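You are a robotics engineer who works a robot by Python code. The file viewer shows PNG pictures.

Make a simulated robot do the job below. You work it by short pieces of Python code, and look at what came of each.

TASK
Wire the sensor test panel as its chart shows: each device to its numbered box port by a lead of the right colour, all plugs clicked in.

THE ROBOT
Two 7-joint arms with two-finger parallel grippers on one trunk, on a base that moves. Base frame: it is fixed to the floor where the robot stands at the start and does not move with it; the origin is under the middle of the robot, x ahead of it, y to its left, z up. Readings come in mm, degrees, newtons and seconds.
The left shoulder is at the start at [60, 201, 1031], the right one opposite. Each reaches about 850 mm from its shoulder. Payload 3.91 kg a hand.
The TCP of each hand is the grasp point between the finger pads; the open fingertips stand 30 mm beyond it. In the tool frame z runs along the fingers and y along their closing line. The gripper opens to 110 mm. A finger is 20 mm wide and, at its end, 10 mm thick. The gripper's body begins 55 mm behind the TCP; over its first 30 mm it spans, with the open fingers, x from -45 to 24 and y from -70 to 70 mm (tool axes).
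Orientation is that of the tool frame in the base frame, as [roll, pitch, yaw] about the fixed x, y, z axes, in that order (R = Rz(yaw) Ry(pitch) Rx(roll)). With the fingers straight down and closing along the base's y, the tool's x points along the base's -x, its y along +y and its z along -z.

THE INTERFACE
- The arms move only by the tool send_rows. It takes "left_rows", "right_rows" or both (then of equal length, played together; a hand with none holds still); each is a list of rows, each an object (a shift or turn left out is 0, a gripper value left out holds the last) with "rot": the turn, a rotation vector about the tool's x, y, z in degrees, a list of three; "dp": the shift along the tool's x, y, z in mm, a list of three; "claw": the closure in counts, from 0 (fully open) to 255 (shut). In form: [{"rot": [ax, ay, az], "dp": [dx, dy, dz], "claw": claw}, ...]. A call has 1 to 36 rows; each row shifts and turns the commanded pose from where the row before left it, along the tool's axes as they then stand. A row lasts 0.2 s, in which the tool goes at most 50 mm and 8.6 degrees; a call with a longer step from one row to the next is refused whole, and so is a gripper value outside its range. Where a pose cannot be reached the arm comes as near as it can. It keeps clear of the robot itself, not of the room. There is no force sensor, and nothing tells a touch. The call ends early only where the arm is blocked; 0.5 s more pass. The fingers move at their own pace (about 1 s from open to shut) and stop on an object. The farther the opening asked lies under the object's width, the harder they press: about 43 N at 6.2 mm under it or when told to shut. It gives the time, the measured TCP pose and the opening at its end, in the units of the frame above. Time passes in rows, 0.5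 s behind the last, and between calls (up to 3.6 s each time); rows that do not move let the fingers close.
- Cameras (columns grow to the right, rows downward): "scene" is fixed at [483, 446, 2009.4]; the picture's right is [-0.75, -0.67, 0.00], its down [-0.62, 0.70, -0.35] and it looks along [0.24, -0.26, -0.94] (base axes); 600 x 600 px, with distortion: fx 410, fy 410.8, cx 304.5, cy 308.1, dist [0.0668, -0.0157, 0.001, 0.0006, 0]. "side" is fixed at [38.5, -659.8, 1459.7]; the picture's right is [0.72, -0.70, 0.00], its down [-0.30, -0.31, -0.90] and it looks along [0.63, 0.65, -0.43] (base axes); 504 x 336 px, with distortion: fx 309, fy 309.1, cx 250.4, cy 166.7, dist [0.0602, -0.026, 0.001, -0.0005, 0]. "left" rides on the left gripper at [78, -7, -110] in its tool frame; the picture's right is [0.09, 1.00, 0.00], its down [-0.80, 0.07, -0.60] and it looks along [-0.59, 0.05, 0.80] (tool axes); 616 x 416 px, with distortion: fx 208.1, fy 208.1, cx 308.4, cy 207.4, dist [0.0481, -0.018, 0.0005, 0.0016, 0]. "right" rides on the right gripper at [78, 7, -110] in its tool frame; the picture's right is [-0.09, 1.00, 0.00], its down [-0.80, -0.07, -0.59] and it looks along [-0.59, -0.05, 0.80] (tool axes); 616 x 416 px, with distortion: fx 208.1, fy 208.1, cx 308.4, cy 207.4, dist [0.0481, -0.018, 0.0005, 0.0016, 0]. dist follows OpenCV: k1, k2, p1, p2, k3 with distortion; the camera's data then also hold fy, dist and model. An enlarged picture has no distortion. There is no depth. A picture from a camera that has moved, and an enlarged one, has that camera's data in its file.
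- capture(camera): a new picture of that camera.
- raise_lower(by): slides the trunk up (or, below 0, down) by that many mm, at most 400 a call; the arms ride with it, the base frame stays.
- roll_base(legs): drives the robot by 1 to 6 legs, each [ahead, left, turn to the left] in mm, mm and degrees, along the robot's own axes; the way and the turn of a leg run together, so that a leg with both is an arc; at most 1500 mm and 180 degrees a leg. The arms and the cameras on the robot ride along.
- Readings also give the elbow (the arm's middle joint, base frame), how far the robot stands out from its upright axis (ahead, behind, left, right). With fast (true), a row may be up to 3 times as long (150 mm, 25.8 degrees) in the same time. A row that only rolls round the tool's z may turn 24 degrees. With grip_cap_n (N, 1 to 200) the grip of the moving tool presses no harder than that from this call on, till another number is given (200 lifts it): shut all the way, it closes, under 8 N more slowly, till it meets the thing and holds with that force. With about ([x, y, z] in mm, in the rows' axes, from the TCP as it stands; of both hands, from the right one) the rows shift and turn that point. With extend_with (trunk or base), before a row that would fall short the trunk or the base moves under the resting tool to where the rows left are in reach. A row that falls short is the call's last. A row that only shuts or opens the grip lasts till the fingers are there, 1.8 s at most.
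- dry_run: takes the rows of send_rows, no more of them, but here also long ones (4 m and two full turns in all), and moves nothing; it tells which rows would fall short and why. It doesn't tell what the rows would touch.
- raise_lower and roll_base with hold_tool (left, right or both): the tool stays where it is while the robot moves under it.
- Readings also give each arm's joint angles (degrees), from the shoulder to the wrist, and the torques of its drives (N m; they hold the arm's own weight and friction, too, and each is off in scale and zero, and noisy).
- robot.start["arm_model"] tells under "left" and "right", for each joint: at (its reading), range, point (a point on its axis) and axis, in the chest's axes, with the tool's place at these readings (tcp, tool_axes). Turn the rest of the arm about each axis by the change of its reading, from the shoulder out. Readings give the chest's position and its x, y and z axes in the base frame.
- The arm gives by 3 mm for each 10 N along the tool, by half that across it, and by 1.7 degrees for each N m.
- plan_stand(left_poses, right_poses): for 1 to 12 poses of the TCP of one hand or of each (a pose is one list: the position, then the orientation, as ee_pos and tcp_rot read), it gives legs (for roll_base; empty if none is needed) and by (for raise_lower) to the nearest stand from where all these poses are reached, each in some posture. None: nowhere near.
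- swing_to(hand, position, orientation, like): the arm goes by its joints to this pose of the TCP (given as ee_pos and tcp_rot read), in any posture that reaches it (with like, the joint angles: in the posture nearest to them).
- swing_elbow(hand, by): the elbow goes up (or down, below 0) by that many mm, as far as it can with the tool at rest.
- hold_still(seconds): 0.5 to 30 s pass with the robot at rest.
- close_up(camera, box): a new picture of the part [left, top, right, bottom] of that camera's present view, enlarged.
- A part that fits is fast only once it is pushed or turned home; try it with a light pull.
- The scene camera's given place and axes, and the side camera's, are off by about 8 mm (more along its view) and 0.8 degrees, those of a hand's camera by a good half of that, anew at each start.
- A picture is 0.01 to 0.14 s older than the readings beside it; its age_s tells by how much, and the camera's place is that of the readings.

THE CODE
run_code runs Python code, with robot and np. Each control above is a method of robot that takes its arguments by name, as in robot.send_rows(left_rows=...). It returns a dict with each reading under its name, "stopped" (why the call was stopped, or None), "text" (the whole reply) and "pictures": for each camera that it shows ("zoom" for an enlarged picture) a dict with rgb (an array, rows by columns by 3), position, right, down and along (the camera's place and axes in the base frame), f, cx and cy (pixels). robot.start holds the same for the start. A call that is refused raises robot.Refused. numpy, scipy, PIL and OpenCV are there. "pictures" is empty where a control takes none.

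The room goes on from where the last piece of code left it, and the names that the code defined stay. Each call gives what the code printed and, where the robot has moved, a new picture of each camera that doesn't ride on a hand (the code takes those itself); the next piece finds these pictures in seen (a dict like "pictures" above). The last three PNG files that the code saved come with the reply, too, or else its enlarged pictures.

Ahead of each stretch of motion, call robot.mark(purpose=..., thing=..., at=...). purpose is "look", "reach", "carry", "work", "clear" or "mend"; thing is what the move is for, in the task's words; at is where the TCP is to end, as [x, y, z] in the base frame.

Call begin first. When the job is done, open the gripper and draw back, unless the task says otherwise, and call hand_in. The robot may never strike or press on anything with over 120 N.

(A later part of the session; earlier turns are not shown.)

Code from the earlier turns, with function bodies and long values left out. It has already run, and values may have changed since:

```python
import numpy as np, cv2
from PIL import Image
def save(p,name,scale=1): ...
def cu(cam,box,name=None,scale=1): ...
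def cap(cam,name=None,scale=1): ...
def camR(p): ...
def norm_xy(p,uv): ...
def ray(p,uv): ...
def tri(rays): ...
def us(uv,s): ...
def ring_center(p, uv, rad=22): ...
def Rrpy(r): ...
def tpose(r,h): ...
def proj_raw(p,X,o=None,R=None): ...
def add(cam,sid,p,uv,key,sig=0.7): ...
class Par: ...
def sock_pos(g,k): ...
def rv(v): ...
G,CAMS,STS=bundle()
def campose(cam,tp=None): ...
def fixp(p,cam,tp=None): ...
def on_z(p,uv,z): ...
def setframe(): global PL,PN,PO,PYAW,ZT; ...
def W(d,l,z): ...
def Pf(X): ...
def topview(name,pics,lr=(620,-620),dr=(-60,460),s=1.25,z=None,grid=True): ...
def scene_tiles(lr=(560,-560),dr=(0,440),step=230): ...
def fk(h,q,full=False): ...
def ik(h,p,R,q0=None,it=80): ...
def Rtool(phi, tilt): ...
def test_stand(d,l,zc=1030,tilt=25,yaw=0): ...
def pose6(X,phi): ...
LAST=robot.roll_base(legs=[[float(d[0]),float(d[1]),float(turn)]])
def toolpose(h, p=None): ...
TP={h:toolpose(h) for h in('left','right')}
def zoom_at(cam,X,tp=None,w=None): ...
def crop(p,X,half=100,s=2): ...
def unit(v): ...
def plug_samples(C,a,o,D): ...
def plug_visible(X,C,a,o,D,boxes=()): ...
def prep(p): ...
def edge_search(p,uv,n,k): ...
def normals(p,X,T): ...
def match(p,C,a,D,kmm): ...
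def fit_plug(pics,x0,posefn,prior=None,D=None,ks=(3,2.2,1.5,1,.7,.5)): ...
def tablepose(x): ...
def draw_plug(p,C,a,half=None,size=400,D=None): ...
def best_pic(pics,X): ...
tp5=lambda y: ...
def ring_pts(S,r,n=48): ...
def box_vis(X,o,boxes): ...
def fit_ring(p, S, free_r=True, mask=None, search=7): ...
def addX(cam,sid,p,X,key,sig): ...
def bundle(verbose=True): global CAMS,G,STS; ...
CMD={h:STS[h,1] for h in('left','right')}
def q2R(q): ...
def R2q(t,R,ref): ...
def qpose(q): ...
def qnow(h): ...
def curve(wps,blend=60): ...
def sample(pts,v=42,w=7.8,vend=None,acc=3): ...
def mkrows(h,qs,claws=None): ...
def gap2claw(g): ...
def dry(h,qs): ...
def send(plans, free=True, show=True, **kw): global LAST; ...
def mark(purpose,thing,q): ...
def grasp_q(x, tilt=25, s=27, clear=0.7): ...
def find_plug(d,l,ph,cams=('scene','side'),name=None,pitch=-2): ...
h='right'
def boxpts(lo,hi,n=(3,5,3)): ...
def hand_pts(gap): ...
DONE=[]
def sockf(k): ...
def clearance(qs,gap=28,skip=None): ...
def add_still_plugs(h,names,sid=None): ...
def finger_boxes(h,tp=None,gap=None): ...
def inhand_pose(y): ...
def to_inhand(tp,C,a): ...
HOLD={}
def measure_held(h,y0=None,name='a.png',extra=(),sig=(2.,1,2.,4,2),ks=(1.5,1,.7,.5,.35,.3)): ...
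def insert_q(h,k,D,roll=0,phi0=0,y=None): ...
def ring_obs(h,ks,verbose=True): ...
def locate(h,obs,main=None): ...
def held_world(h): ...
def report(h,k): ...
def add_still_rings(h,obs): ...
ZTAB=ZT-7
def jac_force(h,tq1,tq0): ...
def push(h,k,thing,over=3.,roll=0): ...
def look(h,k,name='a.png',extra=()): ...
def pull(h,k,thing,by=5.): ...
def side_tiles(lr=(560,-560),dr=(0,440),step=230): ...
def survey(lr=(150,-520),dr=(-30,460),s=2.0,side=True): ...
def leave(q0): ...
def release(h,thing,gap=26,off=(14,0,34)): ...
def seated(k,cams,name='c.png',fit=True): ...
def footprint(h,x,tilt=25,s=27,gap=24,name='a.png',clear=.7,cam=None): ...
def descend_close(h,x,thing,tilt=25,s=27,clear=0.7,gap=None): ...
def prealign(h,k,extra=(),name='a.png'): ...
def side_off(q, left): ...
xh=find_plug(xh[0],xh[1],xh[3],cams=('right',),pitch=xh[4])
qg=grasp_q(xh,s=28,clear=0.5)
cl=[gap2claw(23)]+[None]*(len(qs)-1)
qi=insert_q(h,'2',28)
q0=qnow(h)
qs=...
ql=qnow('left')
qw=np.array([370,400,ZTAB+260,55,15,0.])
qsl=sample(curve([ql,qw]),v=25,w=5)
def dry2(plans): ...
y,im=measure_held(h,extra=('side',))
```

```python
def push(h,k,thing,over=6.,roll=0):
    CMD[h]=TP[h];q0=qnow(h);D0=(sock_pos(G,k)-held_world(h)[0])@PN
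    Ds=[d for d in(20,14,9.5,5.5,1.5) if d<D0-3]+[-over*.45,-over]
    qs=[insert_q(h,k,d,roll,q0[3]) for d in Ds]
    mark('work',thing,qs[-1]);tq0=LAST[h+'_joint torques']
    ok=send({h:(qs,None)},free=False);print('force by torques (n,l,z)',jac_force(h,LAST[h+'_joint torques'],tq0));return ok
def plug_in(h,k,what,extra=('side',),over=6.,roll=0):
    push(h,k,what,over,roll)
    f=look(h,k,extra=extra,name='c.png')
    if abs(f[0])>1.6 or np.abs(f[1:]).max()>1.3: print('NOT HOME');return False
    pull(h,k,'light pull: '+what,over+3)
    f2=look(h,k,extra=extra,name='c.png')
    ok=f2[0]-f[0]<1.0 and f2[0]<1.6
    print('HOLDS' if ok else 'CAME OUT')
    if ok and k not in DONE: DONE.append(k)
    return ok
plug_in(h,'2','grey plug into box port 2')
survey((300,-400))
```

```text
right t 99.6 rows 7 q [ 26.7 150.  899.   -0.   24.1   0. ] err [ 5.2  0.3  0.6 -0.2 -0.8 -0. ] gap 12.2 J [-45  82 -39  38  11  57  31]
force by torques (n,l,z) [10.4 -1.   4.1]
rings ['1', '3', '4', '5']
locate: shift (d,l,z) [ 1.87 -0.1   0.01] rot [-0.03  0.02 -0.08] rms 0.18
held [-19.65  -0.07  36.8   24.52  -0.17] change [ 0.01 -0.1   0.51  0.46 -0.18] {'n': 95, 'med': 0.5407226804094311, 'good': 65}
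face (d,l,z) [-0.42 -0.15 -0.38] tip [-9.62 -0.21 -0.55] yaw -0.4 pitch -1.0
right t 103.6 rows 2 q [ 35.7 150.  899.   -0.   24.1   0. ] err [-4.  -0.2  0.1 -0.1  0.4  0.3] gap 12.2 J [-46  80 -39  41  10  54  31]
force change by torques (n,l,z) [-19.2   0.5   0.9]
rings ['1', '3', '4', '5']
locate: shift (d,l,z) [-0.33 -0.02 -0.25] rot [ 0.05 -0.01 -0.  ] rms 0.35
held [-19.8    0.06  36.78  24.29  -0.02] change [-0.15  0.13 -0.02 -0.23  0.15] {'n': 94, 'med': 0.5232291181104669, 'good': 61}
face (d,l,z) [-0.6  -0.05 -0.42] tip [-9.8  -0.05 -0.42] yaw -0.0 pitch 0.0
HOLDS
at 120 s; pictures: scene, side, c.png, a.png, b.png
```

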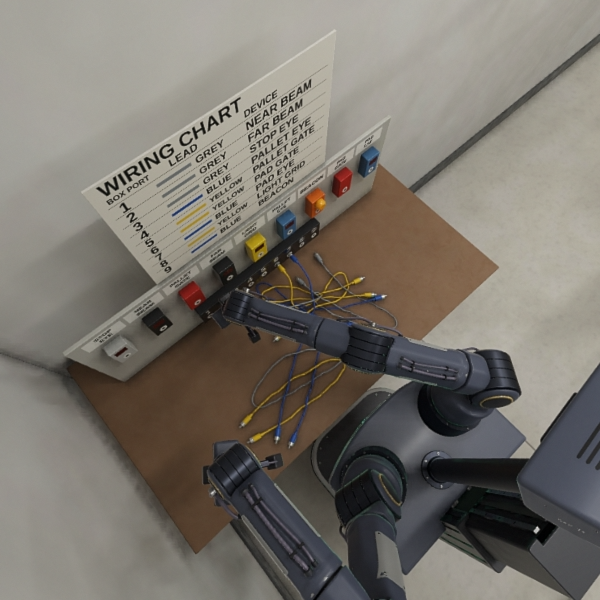

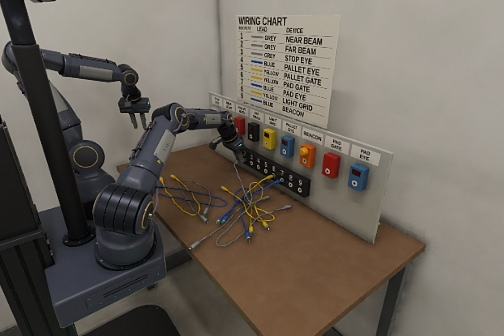

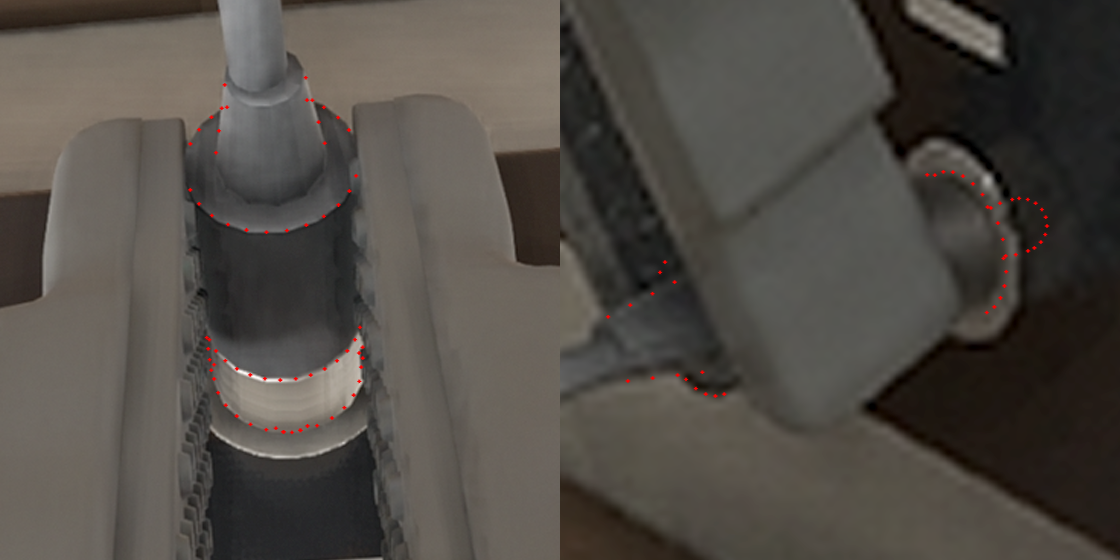

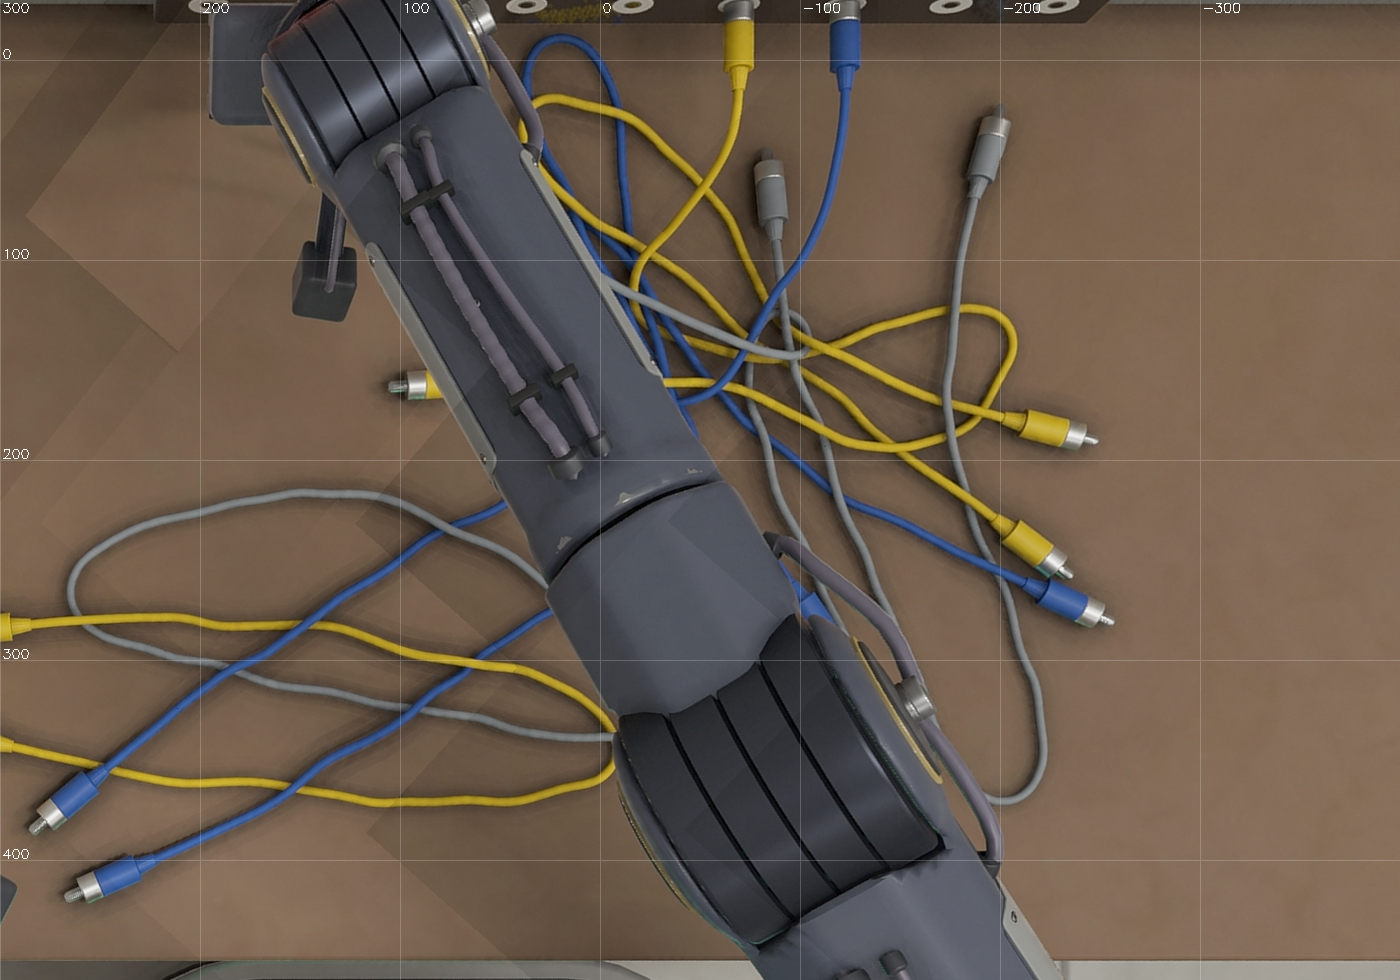

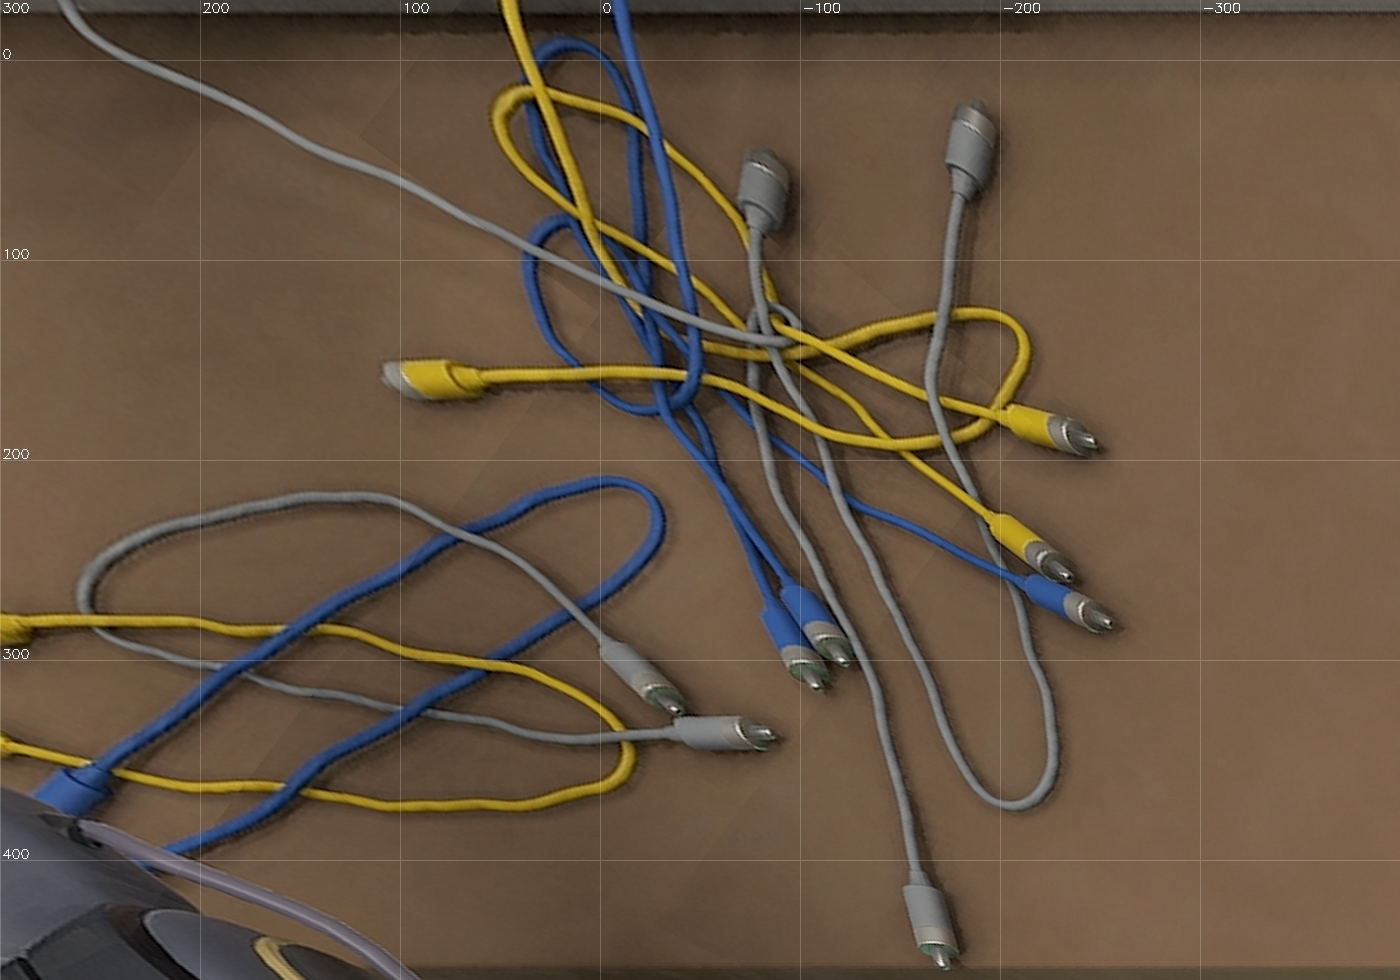

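```python
save(zoom_at('side',W(135,-55,ZT+15),w=70),'a.png',2.8)
save(zoom_at('scene',W(135,-100,ZT+15),w=80),'b.png',1.8)
save(zoom_at('right',W(120,-20,ZT+15),TP['right'],w=200),'c.png',2)
```

```text
at 120 s; pictures: a.png, b.png, c.png
```

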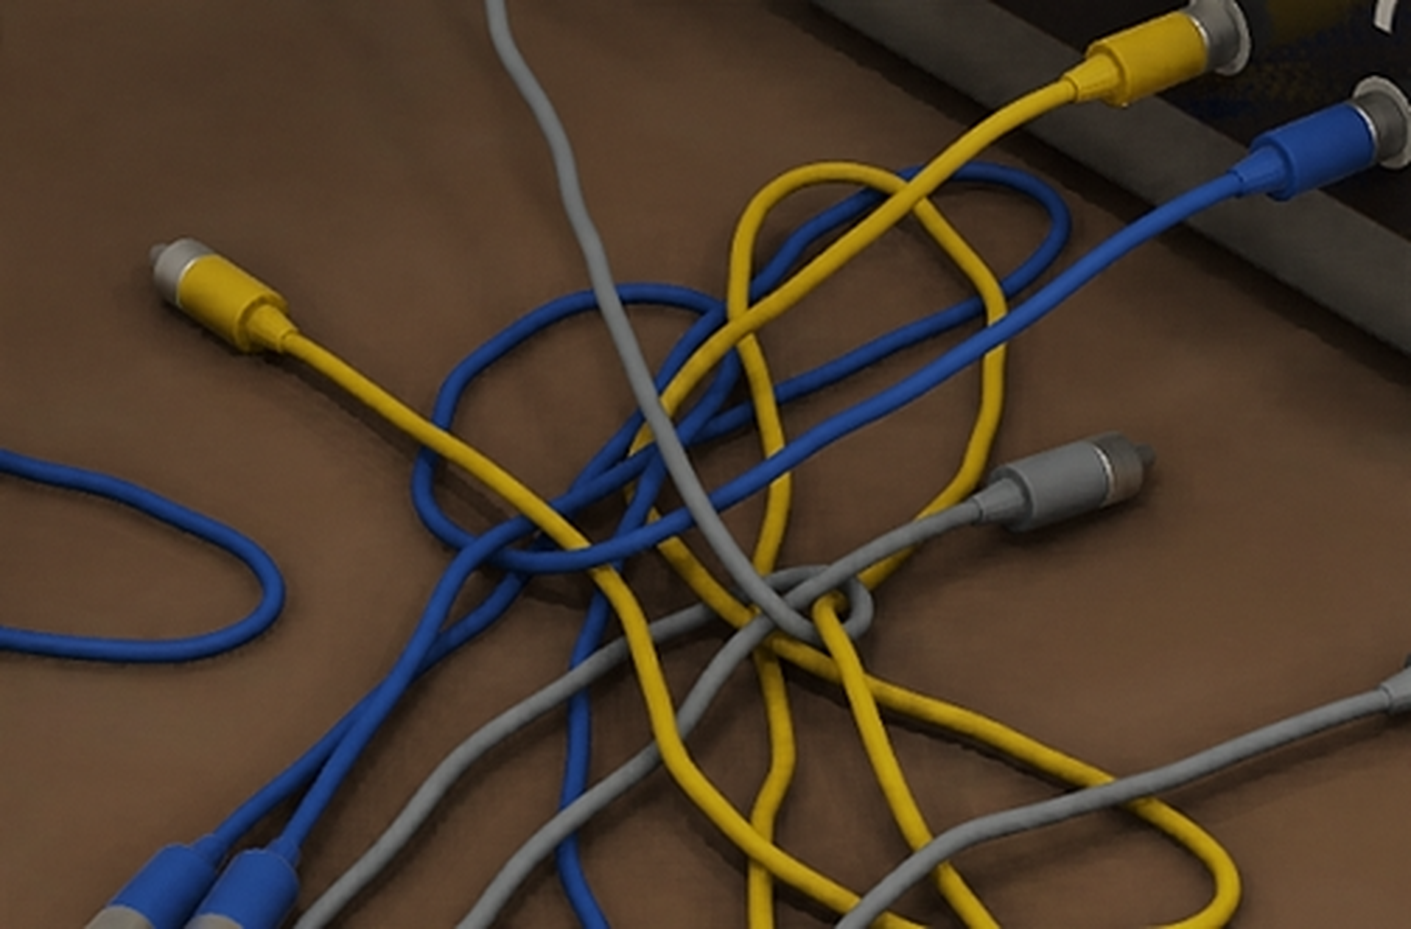

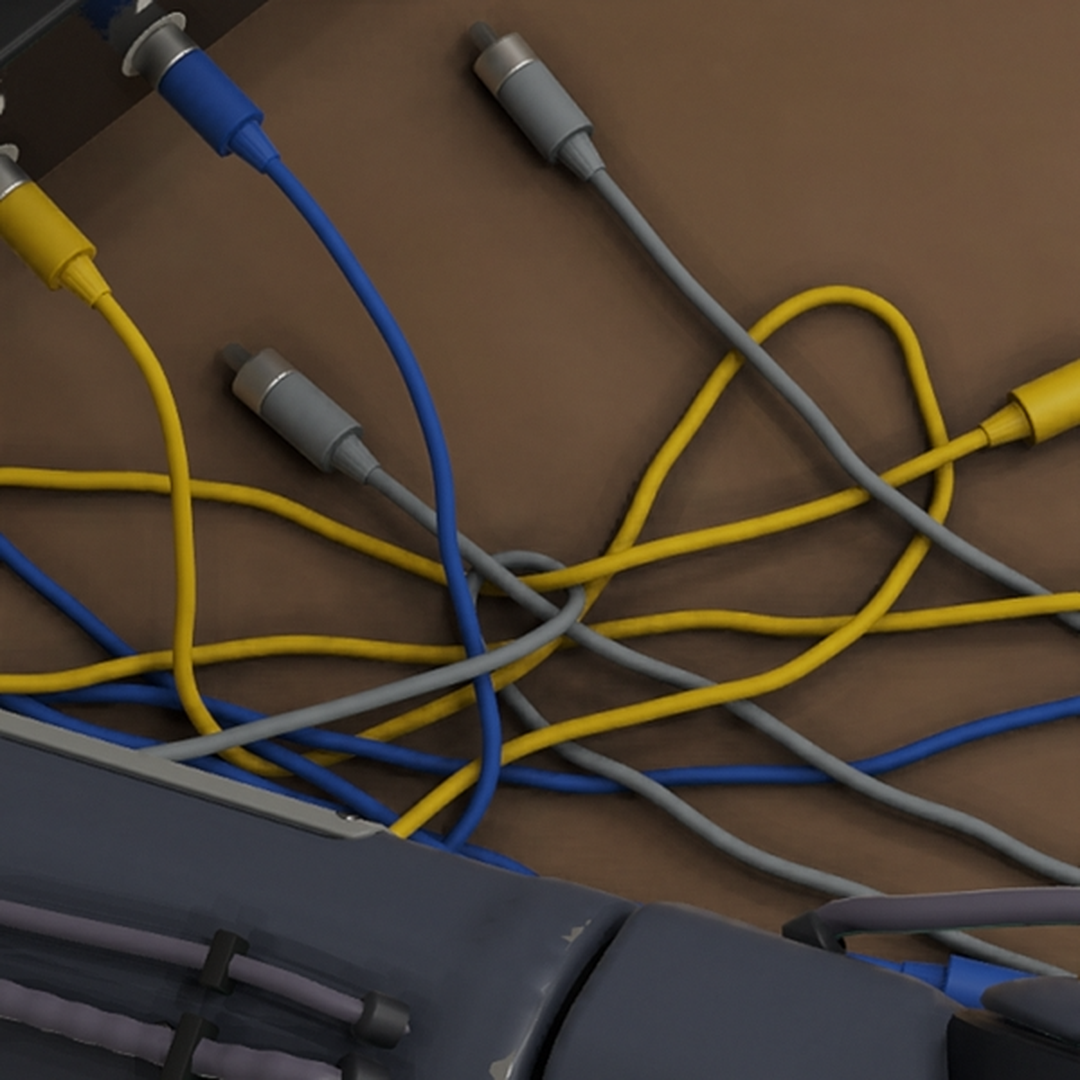

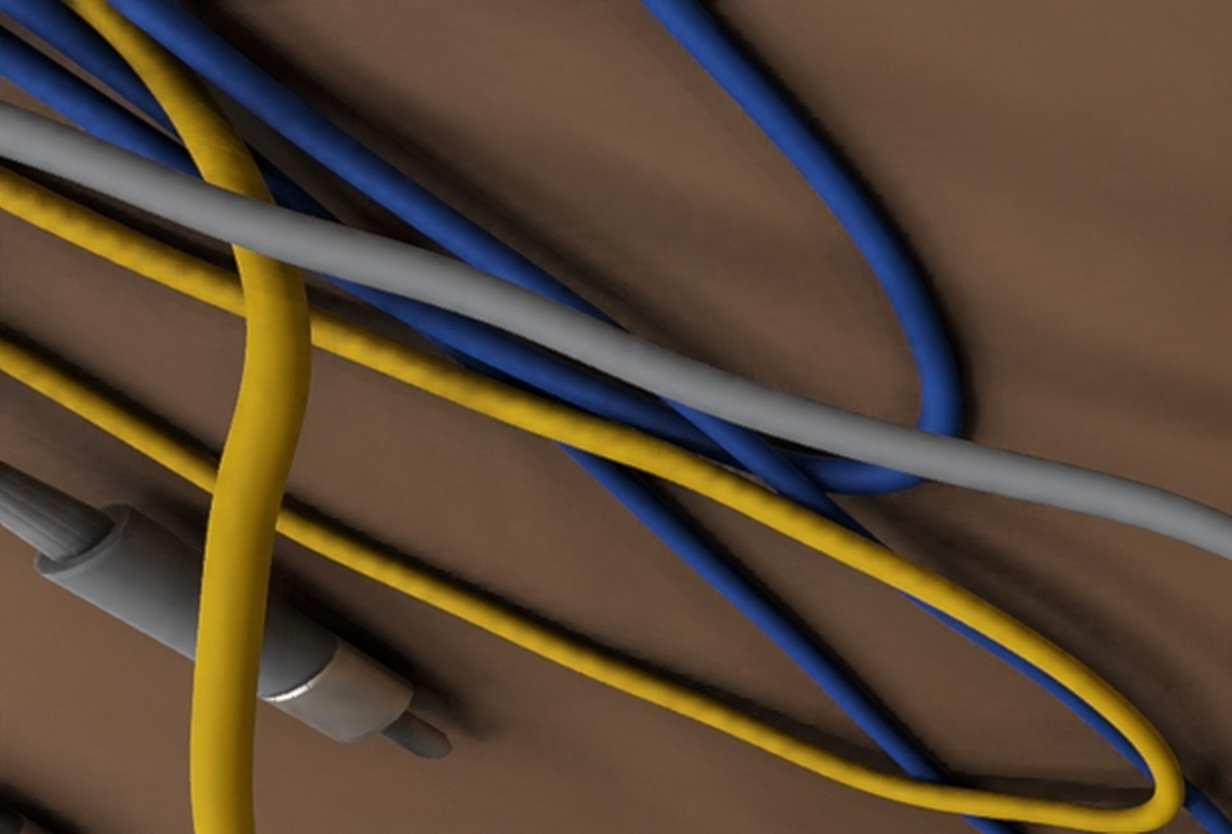

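```python
def pinch_q(d,l,phi,tilt=10,clear=0.6,back=0):
    R=q2R([0,0,0,phi,tilt,0]);a=np.radians(PYAW+phi);f=np.array([np.cos(a),np.sin(a),0])
    X=W(d,l,ZTAB+clear)-f*8;return np.r_[Pf(X-R@[9.8,0,29.7]),phi,tilt,0]
qg=pinch_q(262,-136,21);qa=qg+[0,0,55,0,0,0]
release(h,'grey plug in box port 2',gap=21,off=(11,0,34))
q1=qnow(h)
qs=sample(curve([q1,q1+[70,-50,30,3,-3,0],qa+[-20,35,50,0,0,0],qa],blend=[60,50]),acc=2);print(len(qs),clearance(qs,21),dry(h,qs))
mark('reach','second grey lead, by its cord',qg)
send({h:(qs,None)})
cap('right','b.png',2)
def local_top(h,d,l,half=60,z=None,name='a.png',s=7):
    z=ZTAB+4 if z is None else z;p=zoom_at(h,W(d,l,z),TP.get(h),w=200 if h in TP else None)
    im=topview(None,[p],lr=(l+half,l-half),dr=(d-half,d+half),s=s,z=z,grid=False)
    for k in range(-half,half+1,10):
        x=int((half-k)*s);cv2.line(im,(x,0),(x,6),(255,255,255),1);cv2.putText(im,str(int(l+k)),(x-12,18),0,.35,(255,255,255),1)
        y=int((half+k)*s);cv2.line(im,(0,y),(6,y),(255,255,255),1);cv2.putText(im,str(int(d+k)),(8,y+4),0,.35,(255,255,255),1)
    cv2.drawMarker(im,(half*s,half*s),(0,255,0),0,16,1)
    if name: Image.fromarray(im).save(name)
    return im
local_top(h,262,-136)
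seated('2',('scene','side'))
```

```text
right t 121.6 rows 4 q [ 46.7 150.  933.   -0.   24.1   0. ] err [-0.6  0.2  0.6  0.2  0.1 -0.2] gap 21.4 J [-48  76 -40  44  10  56  31]
11 {'fing-panel': (40.2, 0), 'fing-table': (55.3, 10), 'dome': (180.5, 6), 'plugs': (27.4, 0), 'body-panel': (43.9, 0), 'body-table': (136.4, 10)} every row is in reach
right t 124.2 rows 11 q [ 265.3 -137.3  885.4   21.    10.    -0. ] err [-2.  -1.2  0.7 -0.1  0.1  0.2] gap 21.4 J [-39  32 -36 119   3  27 -17]
seated 2 [ 0.26 -0.06  0.01  1.06  0.2 ] {'n': 91, 'med': 0.17309486801358, 'good': 81}
seated 2 [-2.32 -0.07 -0.12 -4.36  2.92] {'n': 92, 'med': 0.2206662382949766, 'good': 78}
at 124 s; pictures: scene, side, b.png, a.png, c.png
```

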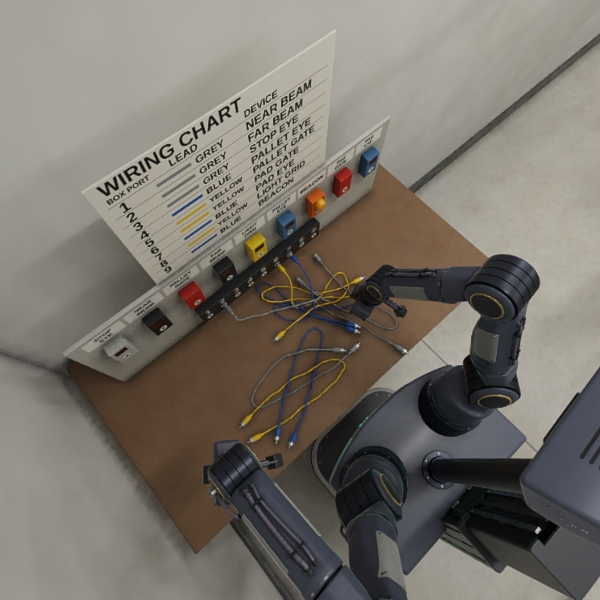

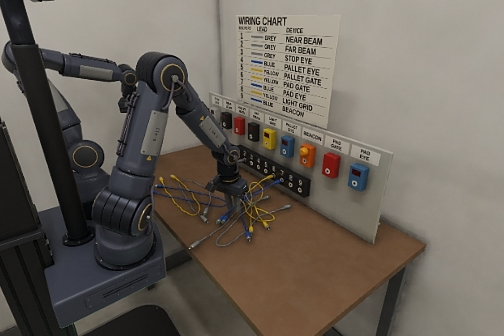

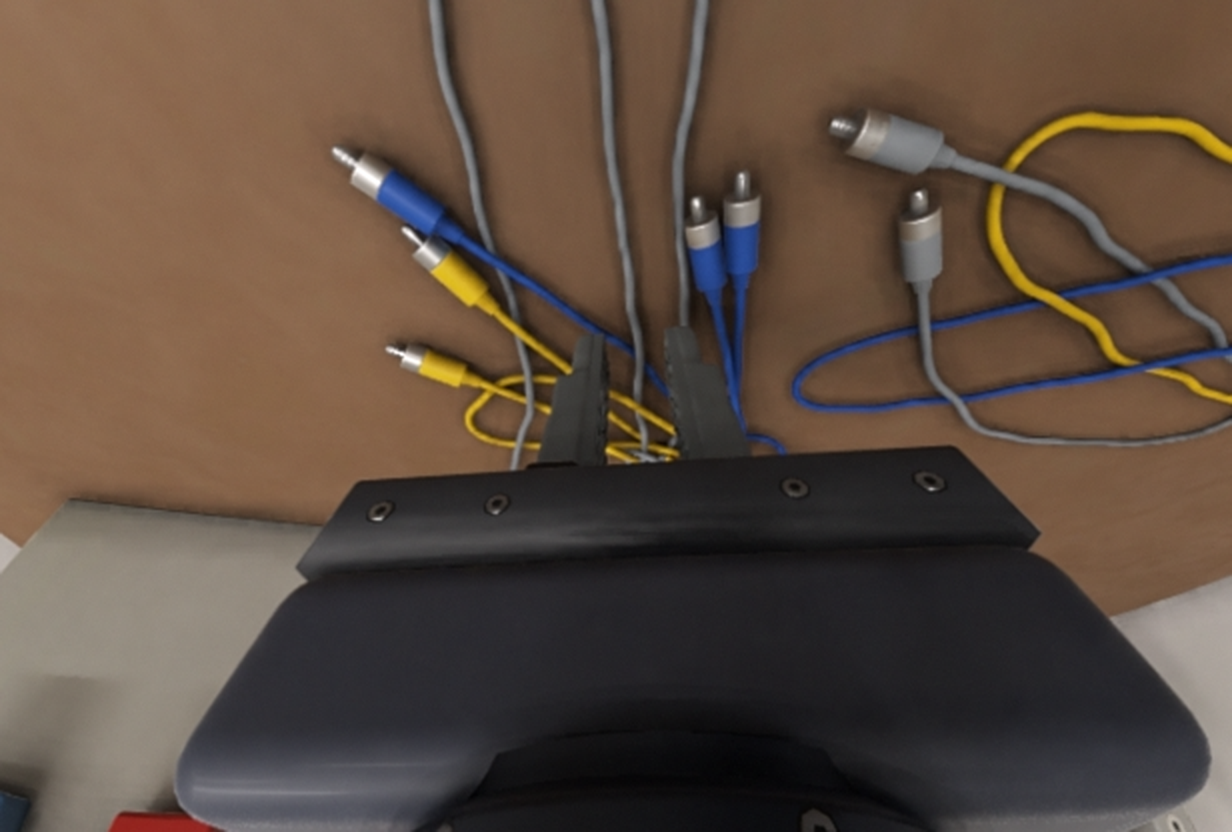

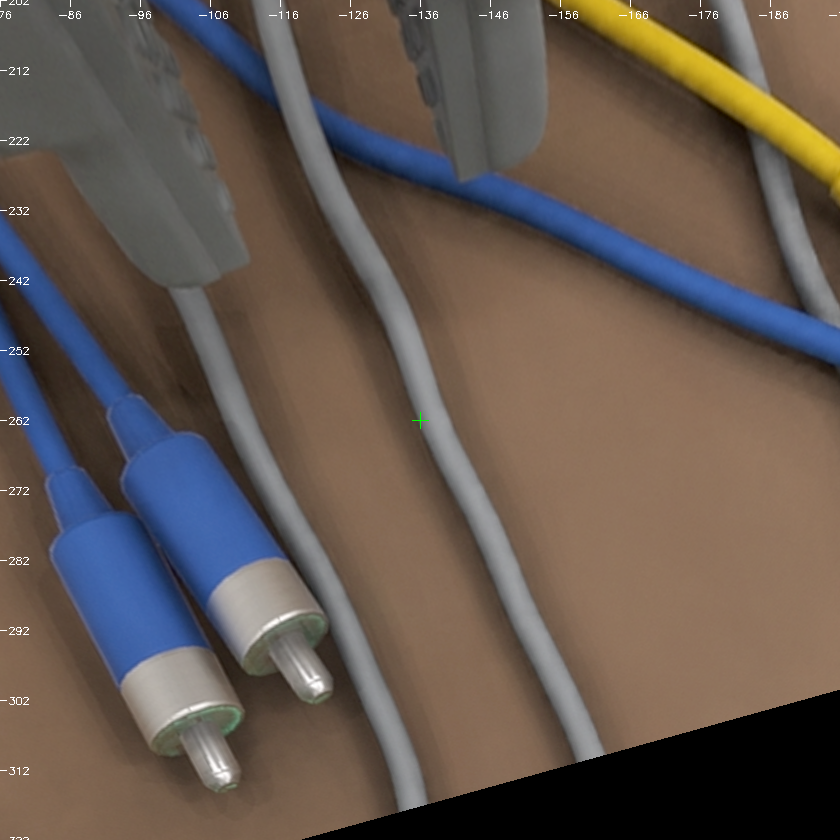

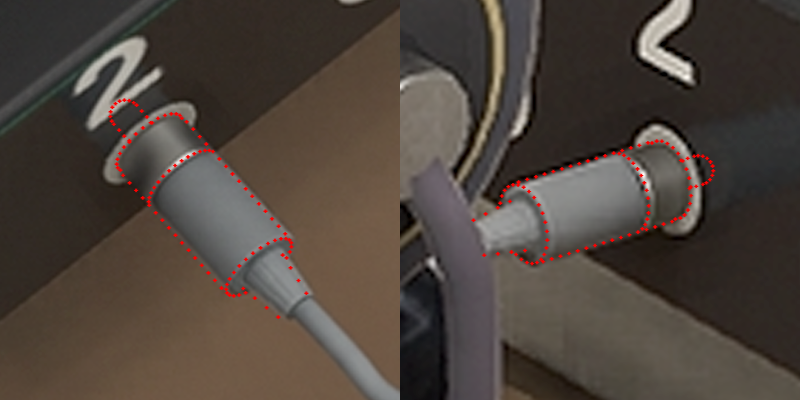

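```python
CMD[h]=TP[h];q0=qnow(h);qg=pinch_q(262,-138.3,23)
qs=list(sample(curve([q0,qg+[0,0,24,0,0,0],qg],blend=10),v=24,acc=2,vend=3))
mark('reach','second grey lead, by its cord',qg)
send({h:(qs+[qg],[gap2claw(16)]+[None]*(len(qs)-1)+[255])},free=False,grip_cap_n=22)
q0=qnow(h);q1=np.array([372,-100,q0[2]+48,-5,10,0.])
qs=sample(curve([q0,q0+[12,0,22,-3,0,0],q1],blend=15),v=22)
mark('work','draw the second grey lead out of the heap',q1);tq0=LAST[h+'_joint torques']
send({h:(qs,None)})
save(zoom_at('side',W(170,-90,ZT+15),w=100),'a.png',2.6)
save(zoom_at('scene',W(170,-100,ZT+15),w=110),'b.png',1.8)
```

```text
right t 126.5 rows 5 q [ 265.2 -139.7  830.4   23.    10.     0. ] err [-1.1 -0.4  0.2  0.2 -0.2 -0.2] gap 3.4 J [-30  40 -30 120   5  17 -22]
right t 128.9 rows 8 q [ 372.  -100.   878.4   -5.    10.     0. ] err [-0.6 -0.2 -0.1  0.3  0.1 -0.3] gap 3.7 J [-71  35 -53 137  13  19  15]
at 130 s; pictures: scene, side, a.png, b.png
```

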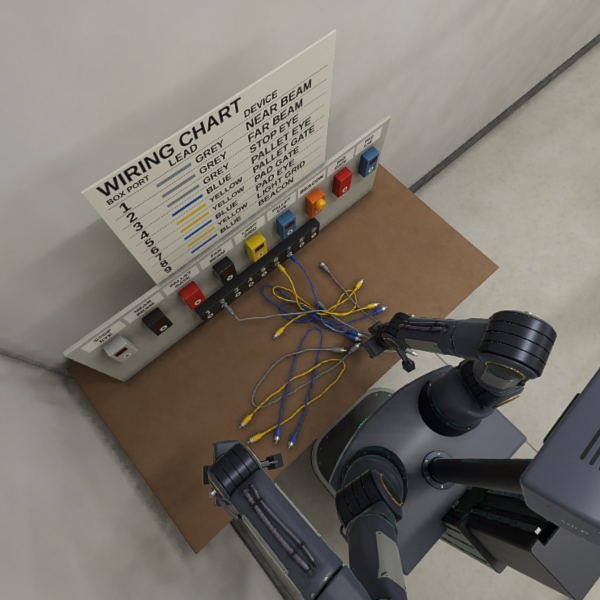

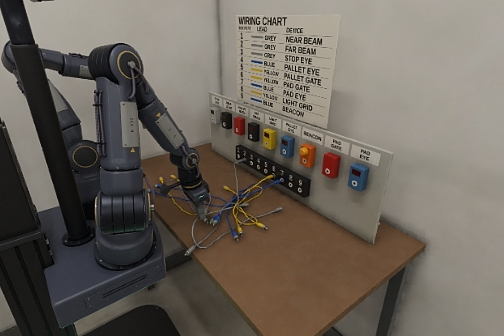

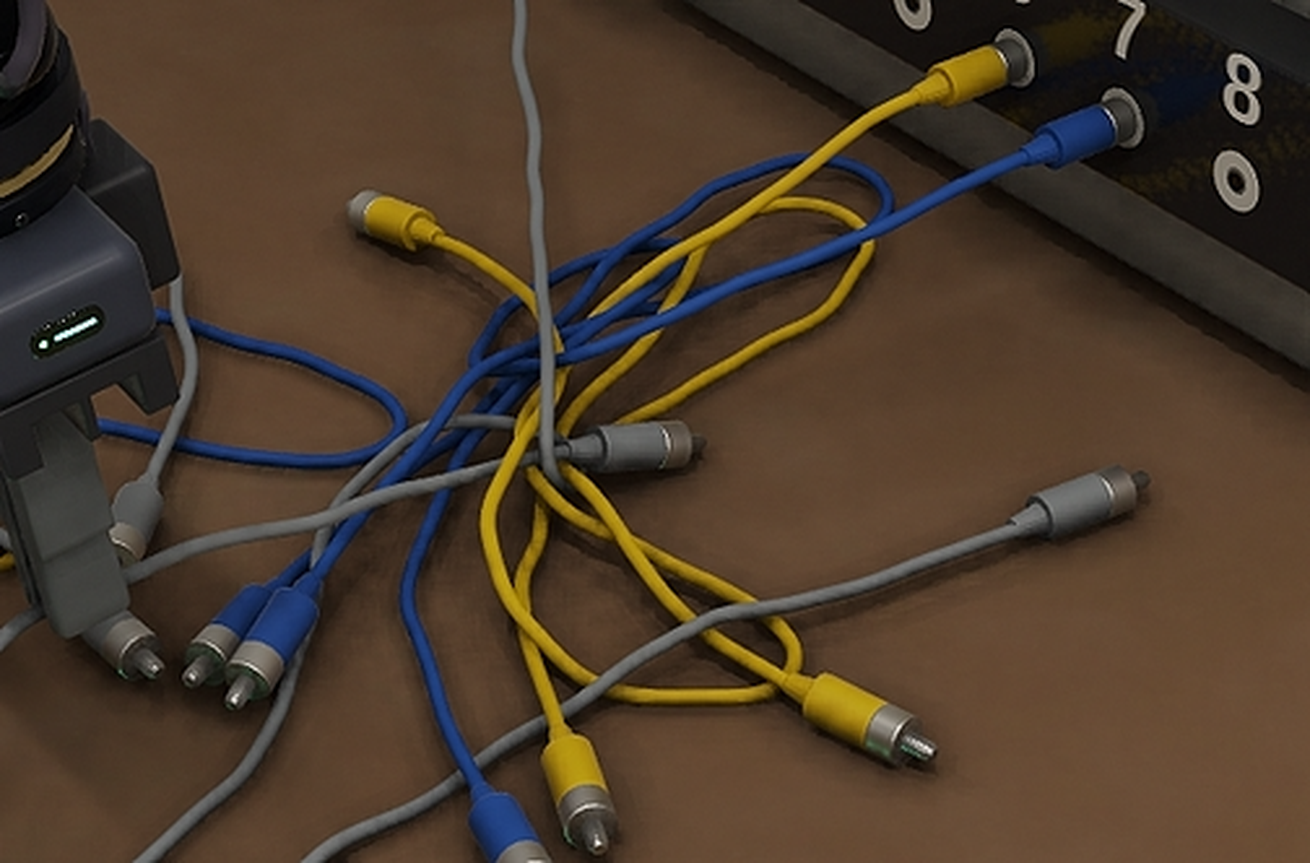

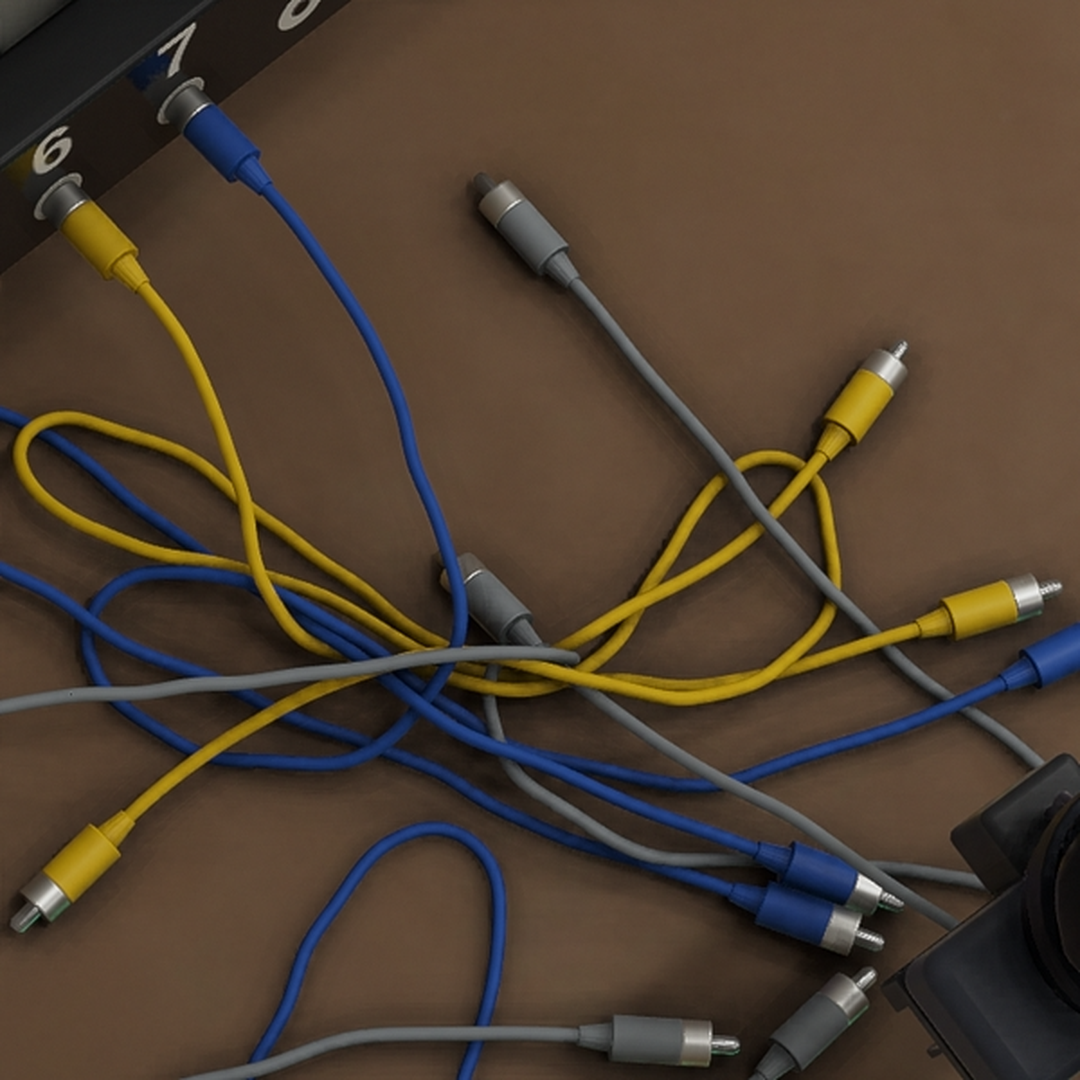

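```python
q0=qnow(h);q1=np.array([372,-70,q0[2]+115,-12,5,0.])
qs=sample(curve([q0,q1]),v=22);print(dry(h,qs))
mark('work','draw the second grey lead out of the heap',q1);tq0=LAST[h+'_joint torques']
send({h:(qs,None)});print(LAST[h+'_joint torques'],tq0)
save(zoom_at('side',W(210,-80,ZT+40),w=100),'a.png',2.6)
save(zoom_at('scene',W(210,-80,ZT+40),w=110),'b.png',1.8)
```

```text
every row is in reach
right t 132.4 rows 8 q [372.  -70.  993.4 -12.    5.    0. ] err [ 0.2 -0.1 -0.1  0.1  0.  -0.1] gap 3.7 J [-97  28 -74 123   7  54  31]
[-1.92, -4.39, -0.72, -4.46, 0.04, 0.11, 0.05] [-2.29, -8.05, -0.94, -2.3, 0.03, -0.01, 0.01]
at 134 s; pictures: scene, side, a.png, b.png
```

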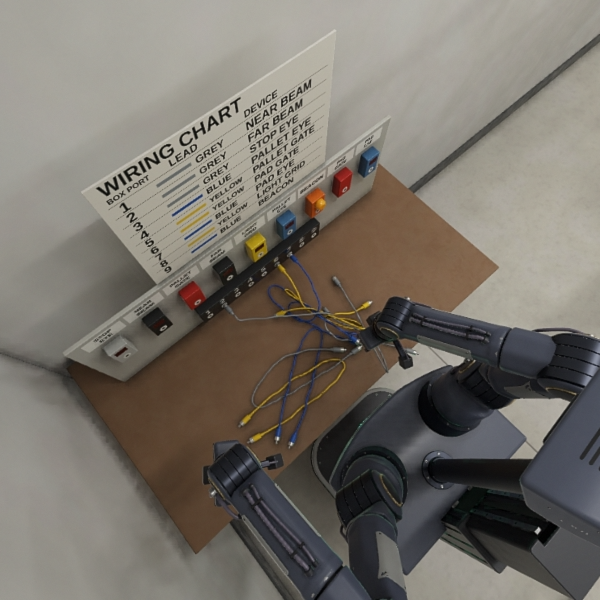

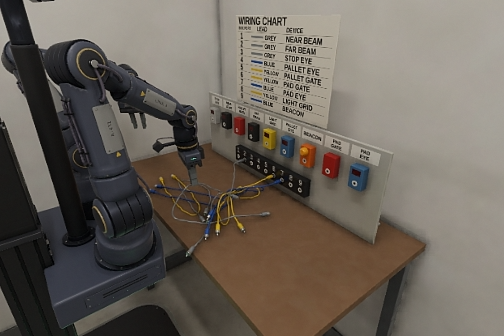

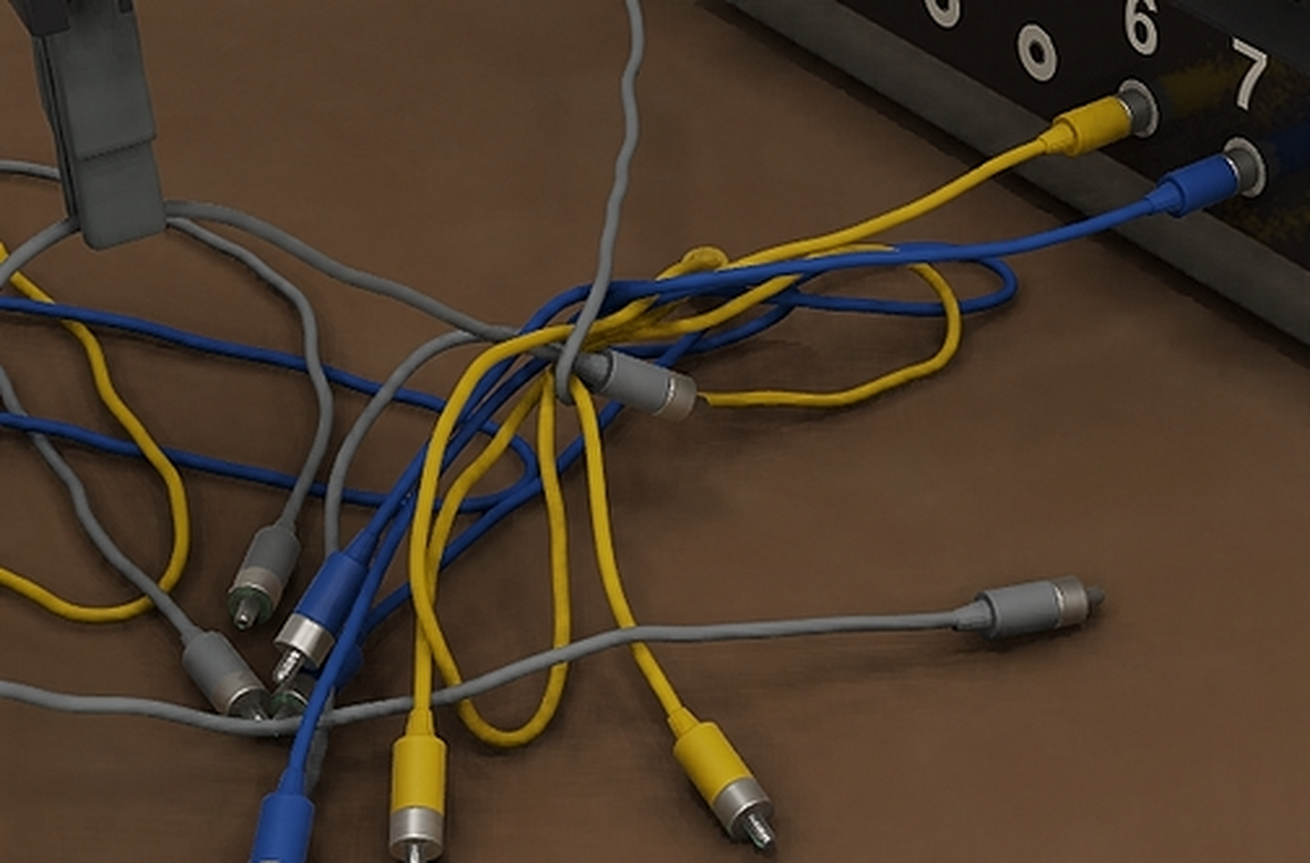

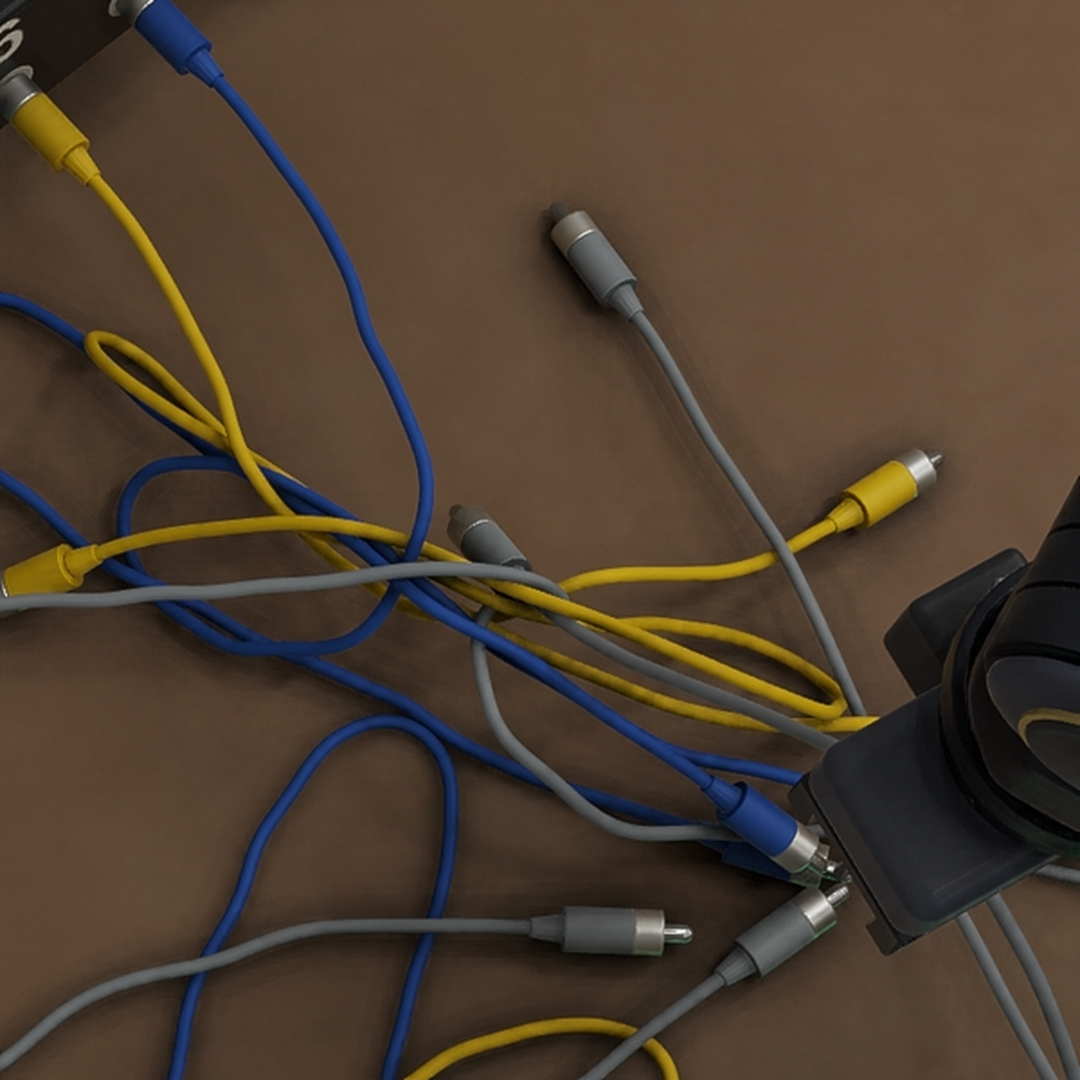

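```python
ps=zoom_at('side',W(210,-80,ZT+40),w=100);pc=zoom_at('scene',W(210,-80,ZT+40),w=110)
K,e=tri([ray(ps,us((645,385),2.6)),ray(pc,us((490,542),1.8))]);print(Pf(K)-[0,0,ZTAB],e)
save(zoom_at('side',K+PN*-20,w=45),'a.png',2.2)
save(zoom_at('scene',K+PN*-20,w=50),'b.png',1.6)
cap('right','c.png',2)
```

```text
[203.33 -66.29  54.3 ] [0.5893038738621161, 0.5893038738616744]
at 135 s; pictures: a.png, b.png, c.png
```

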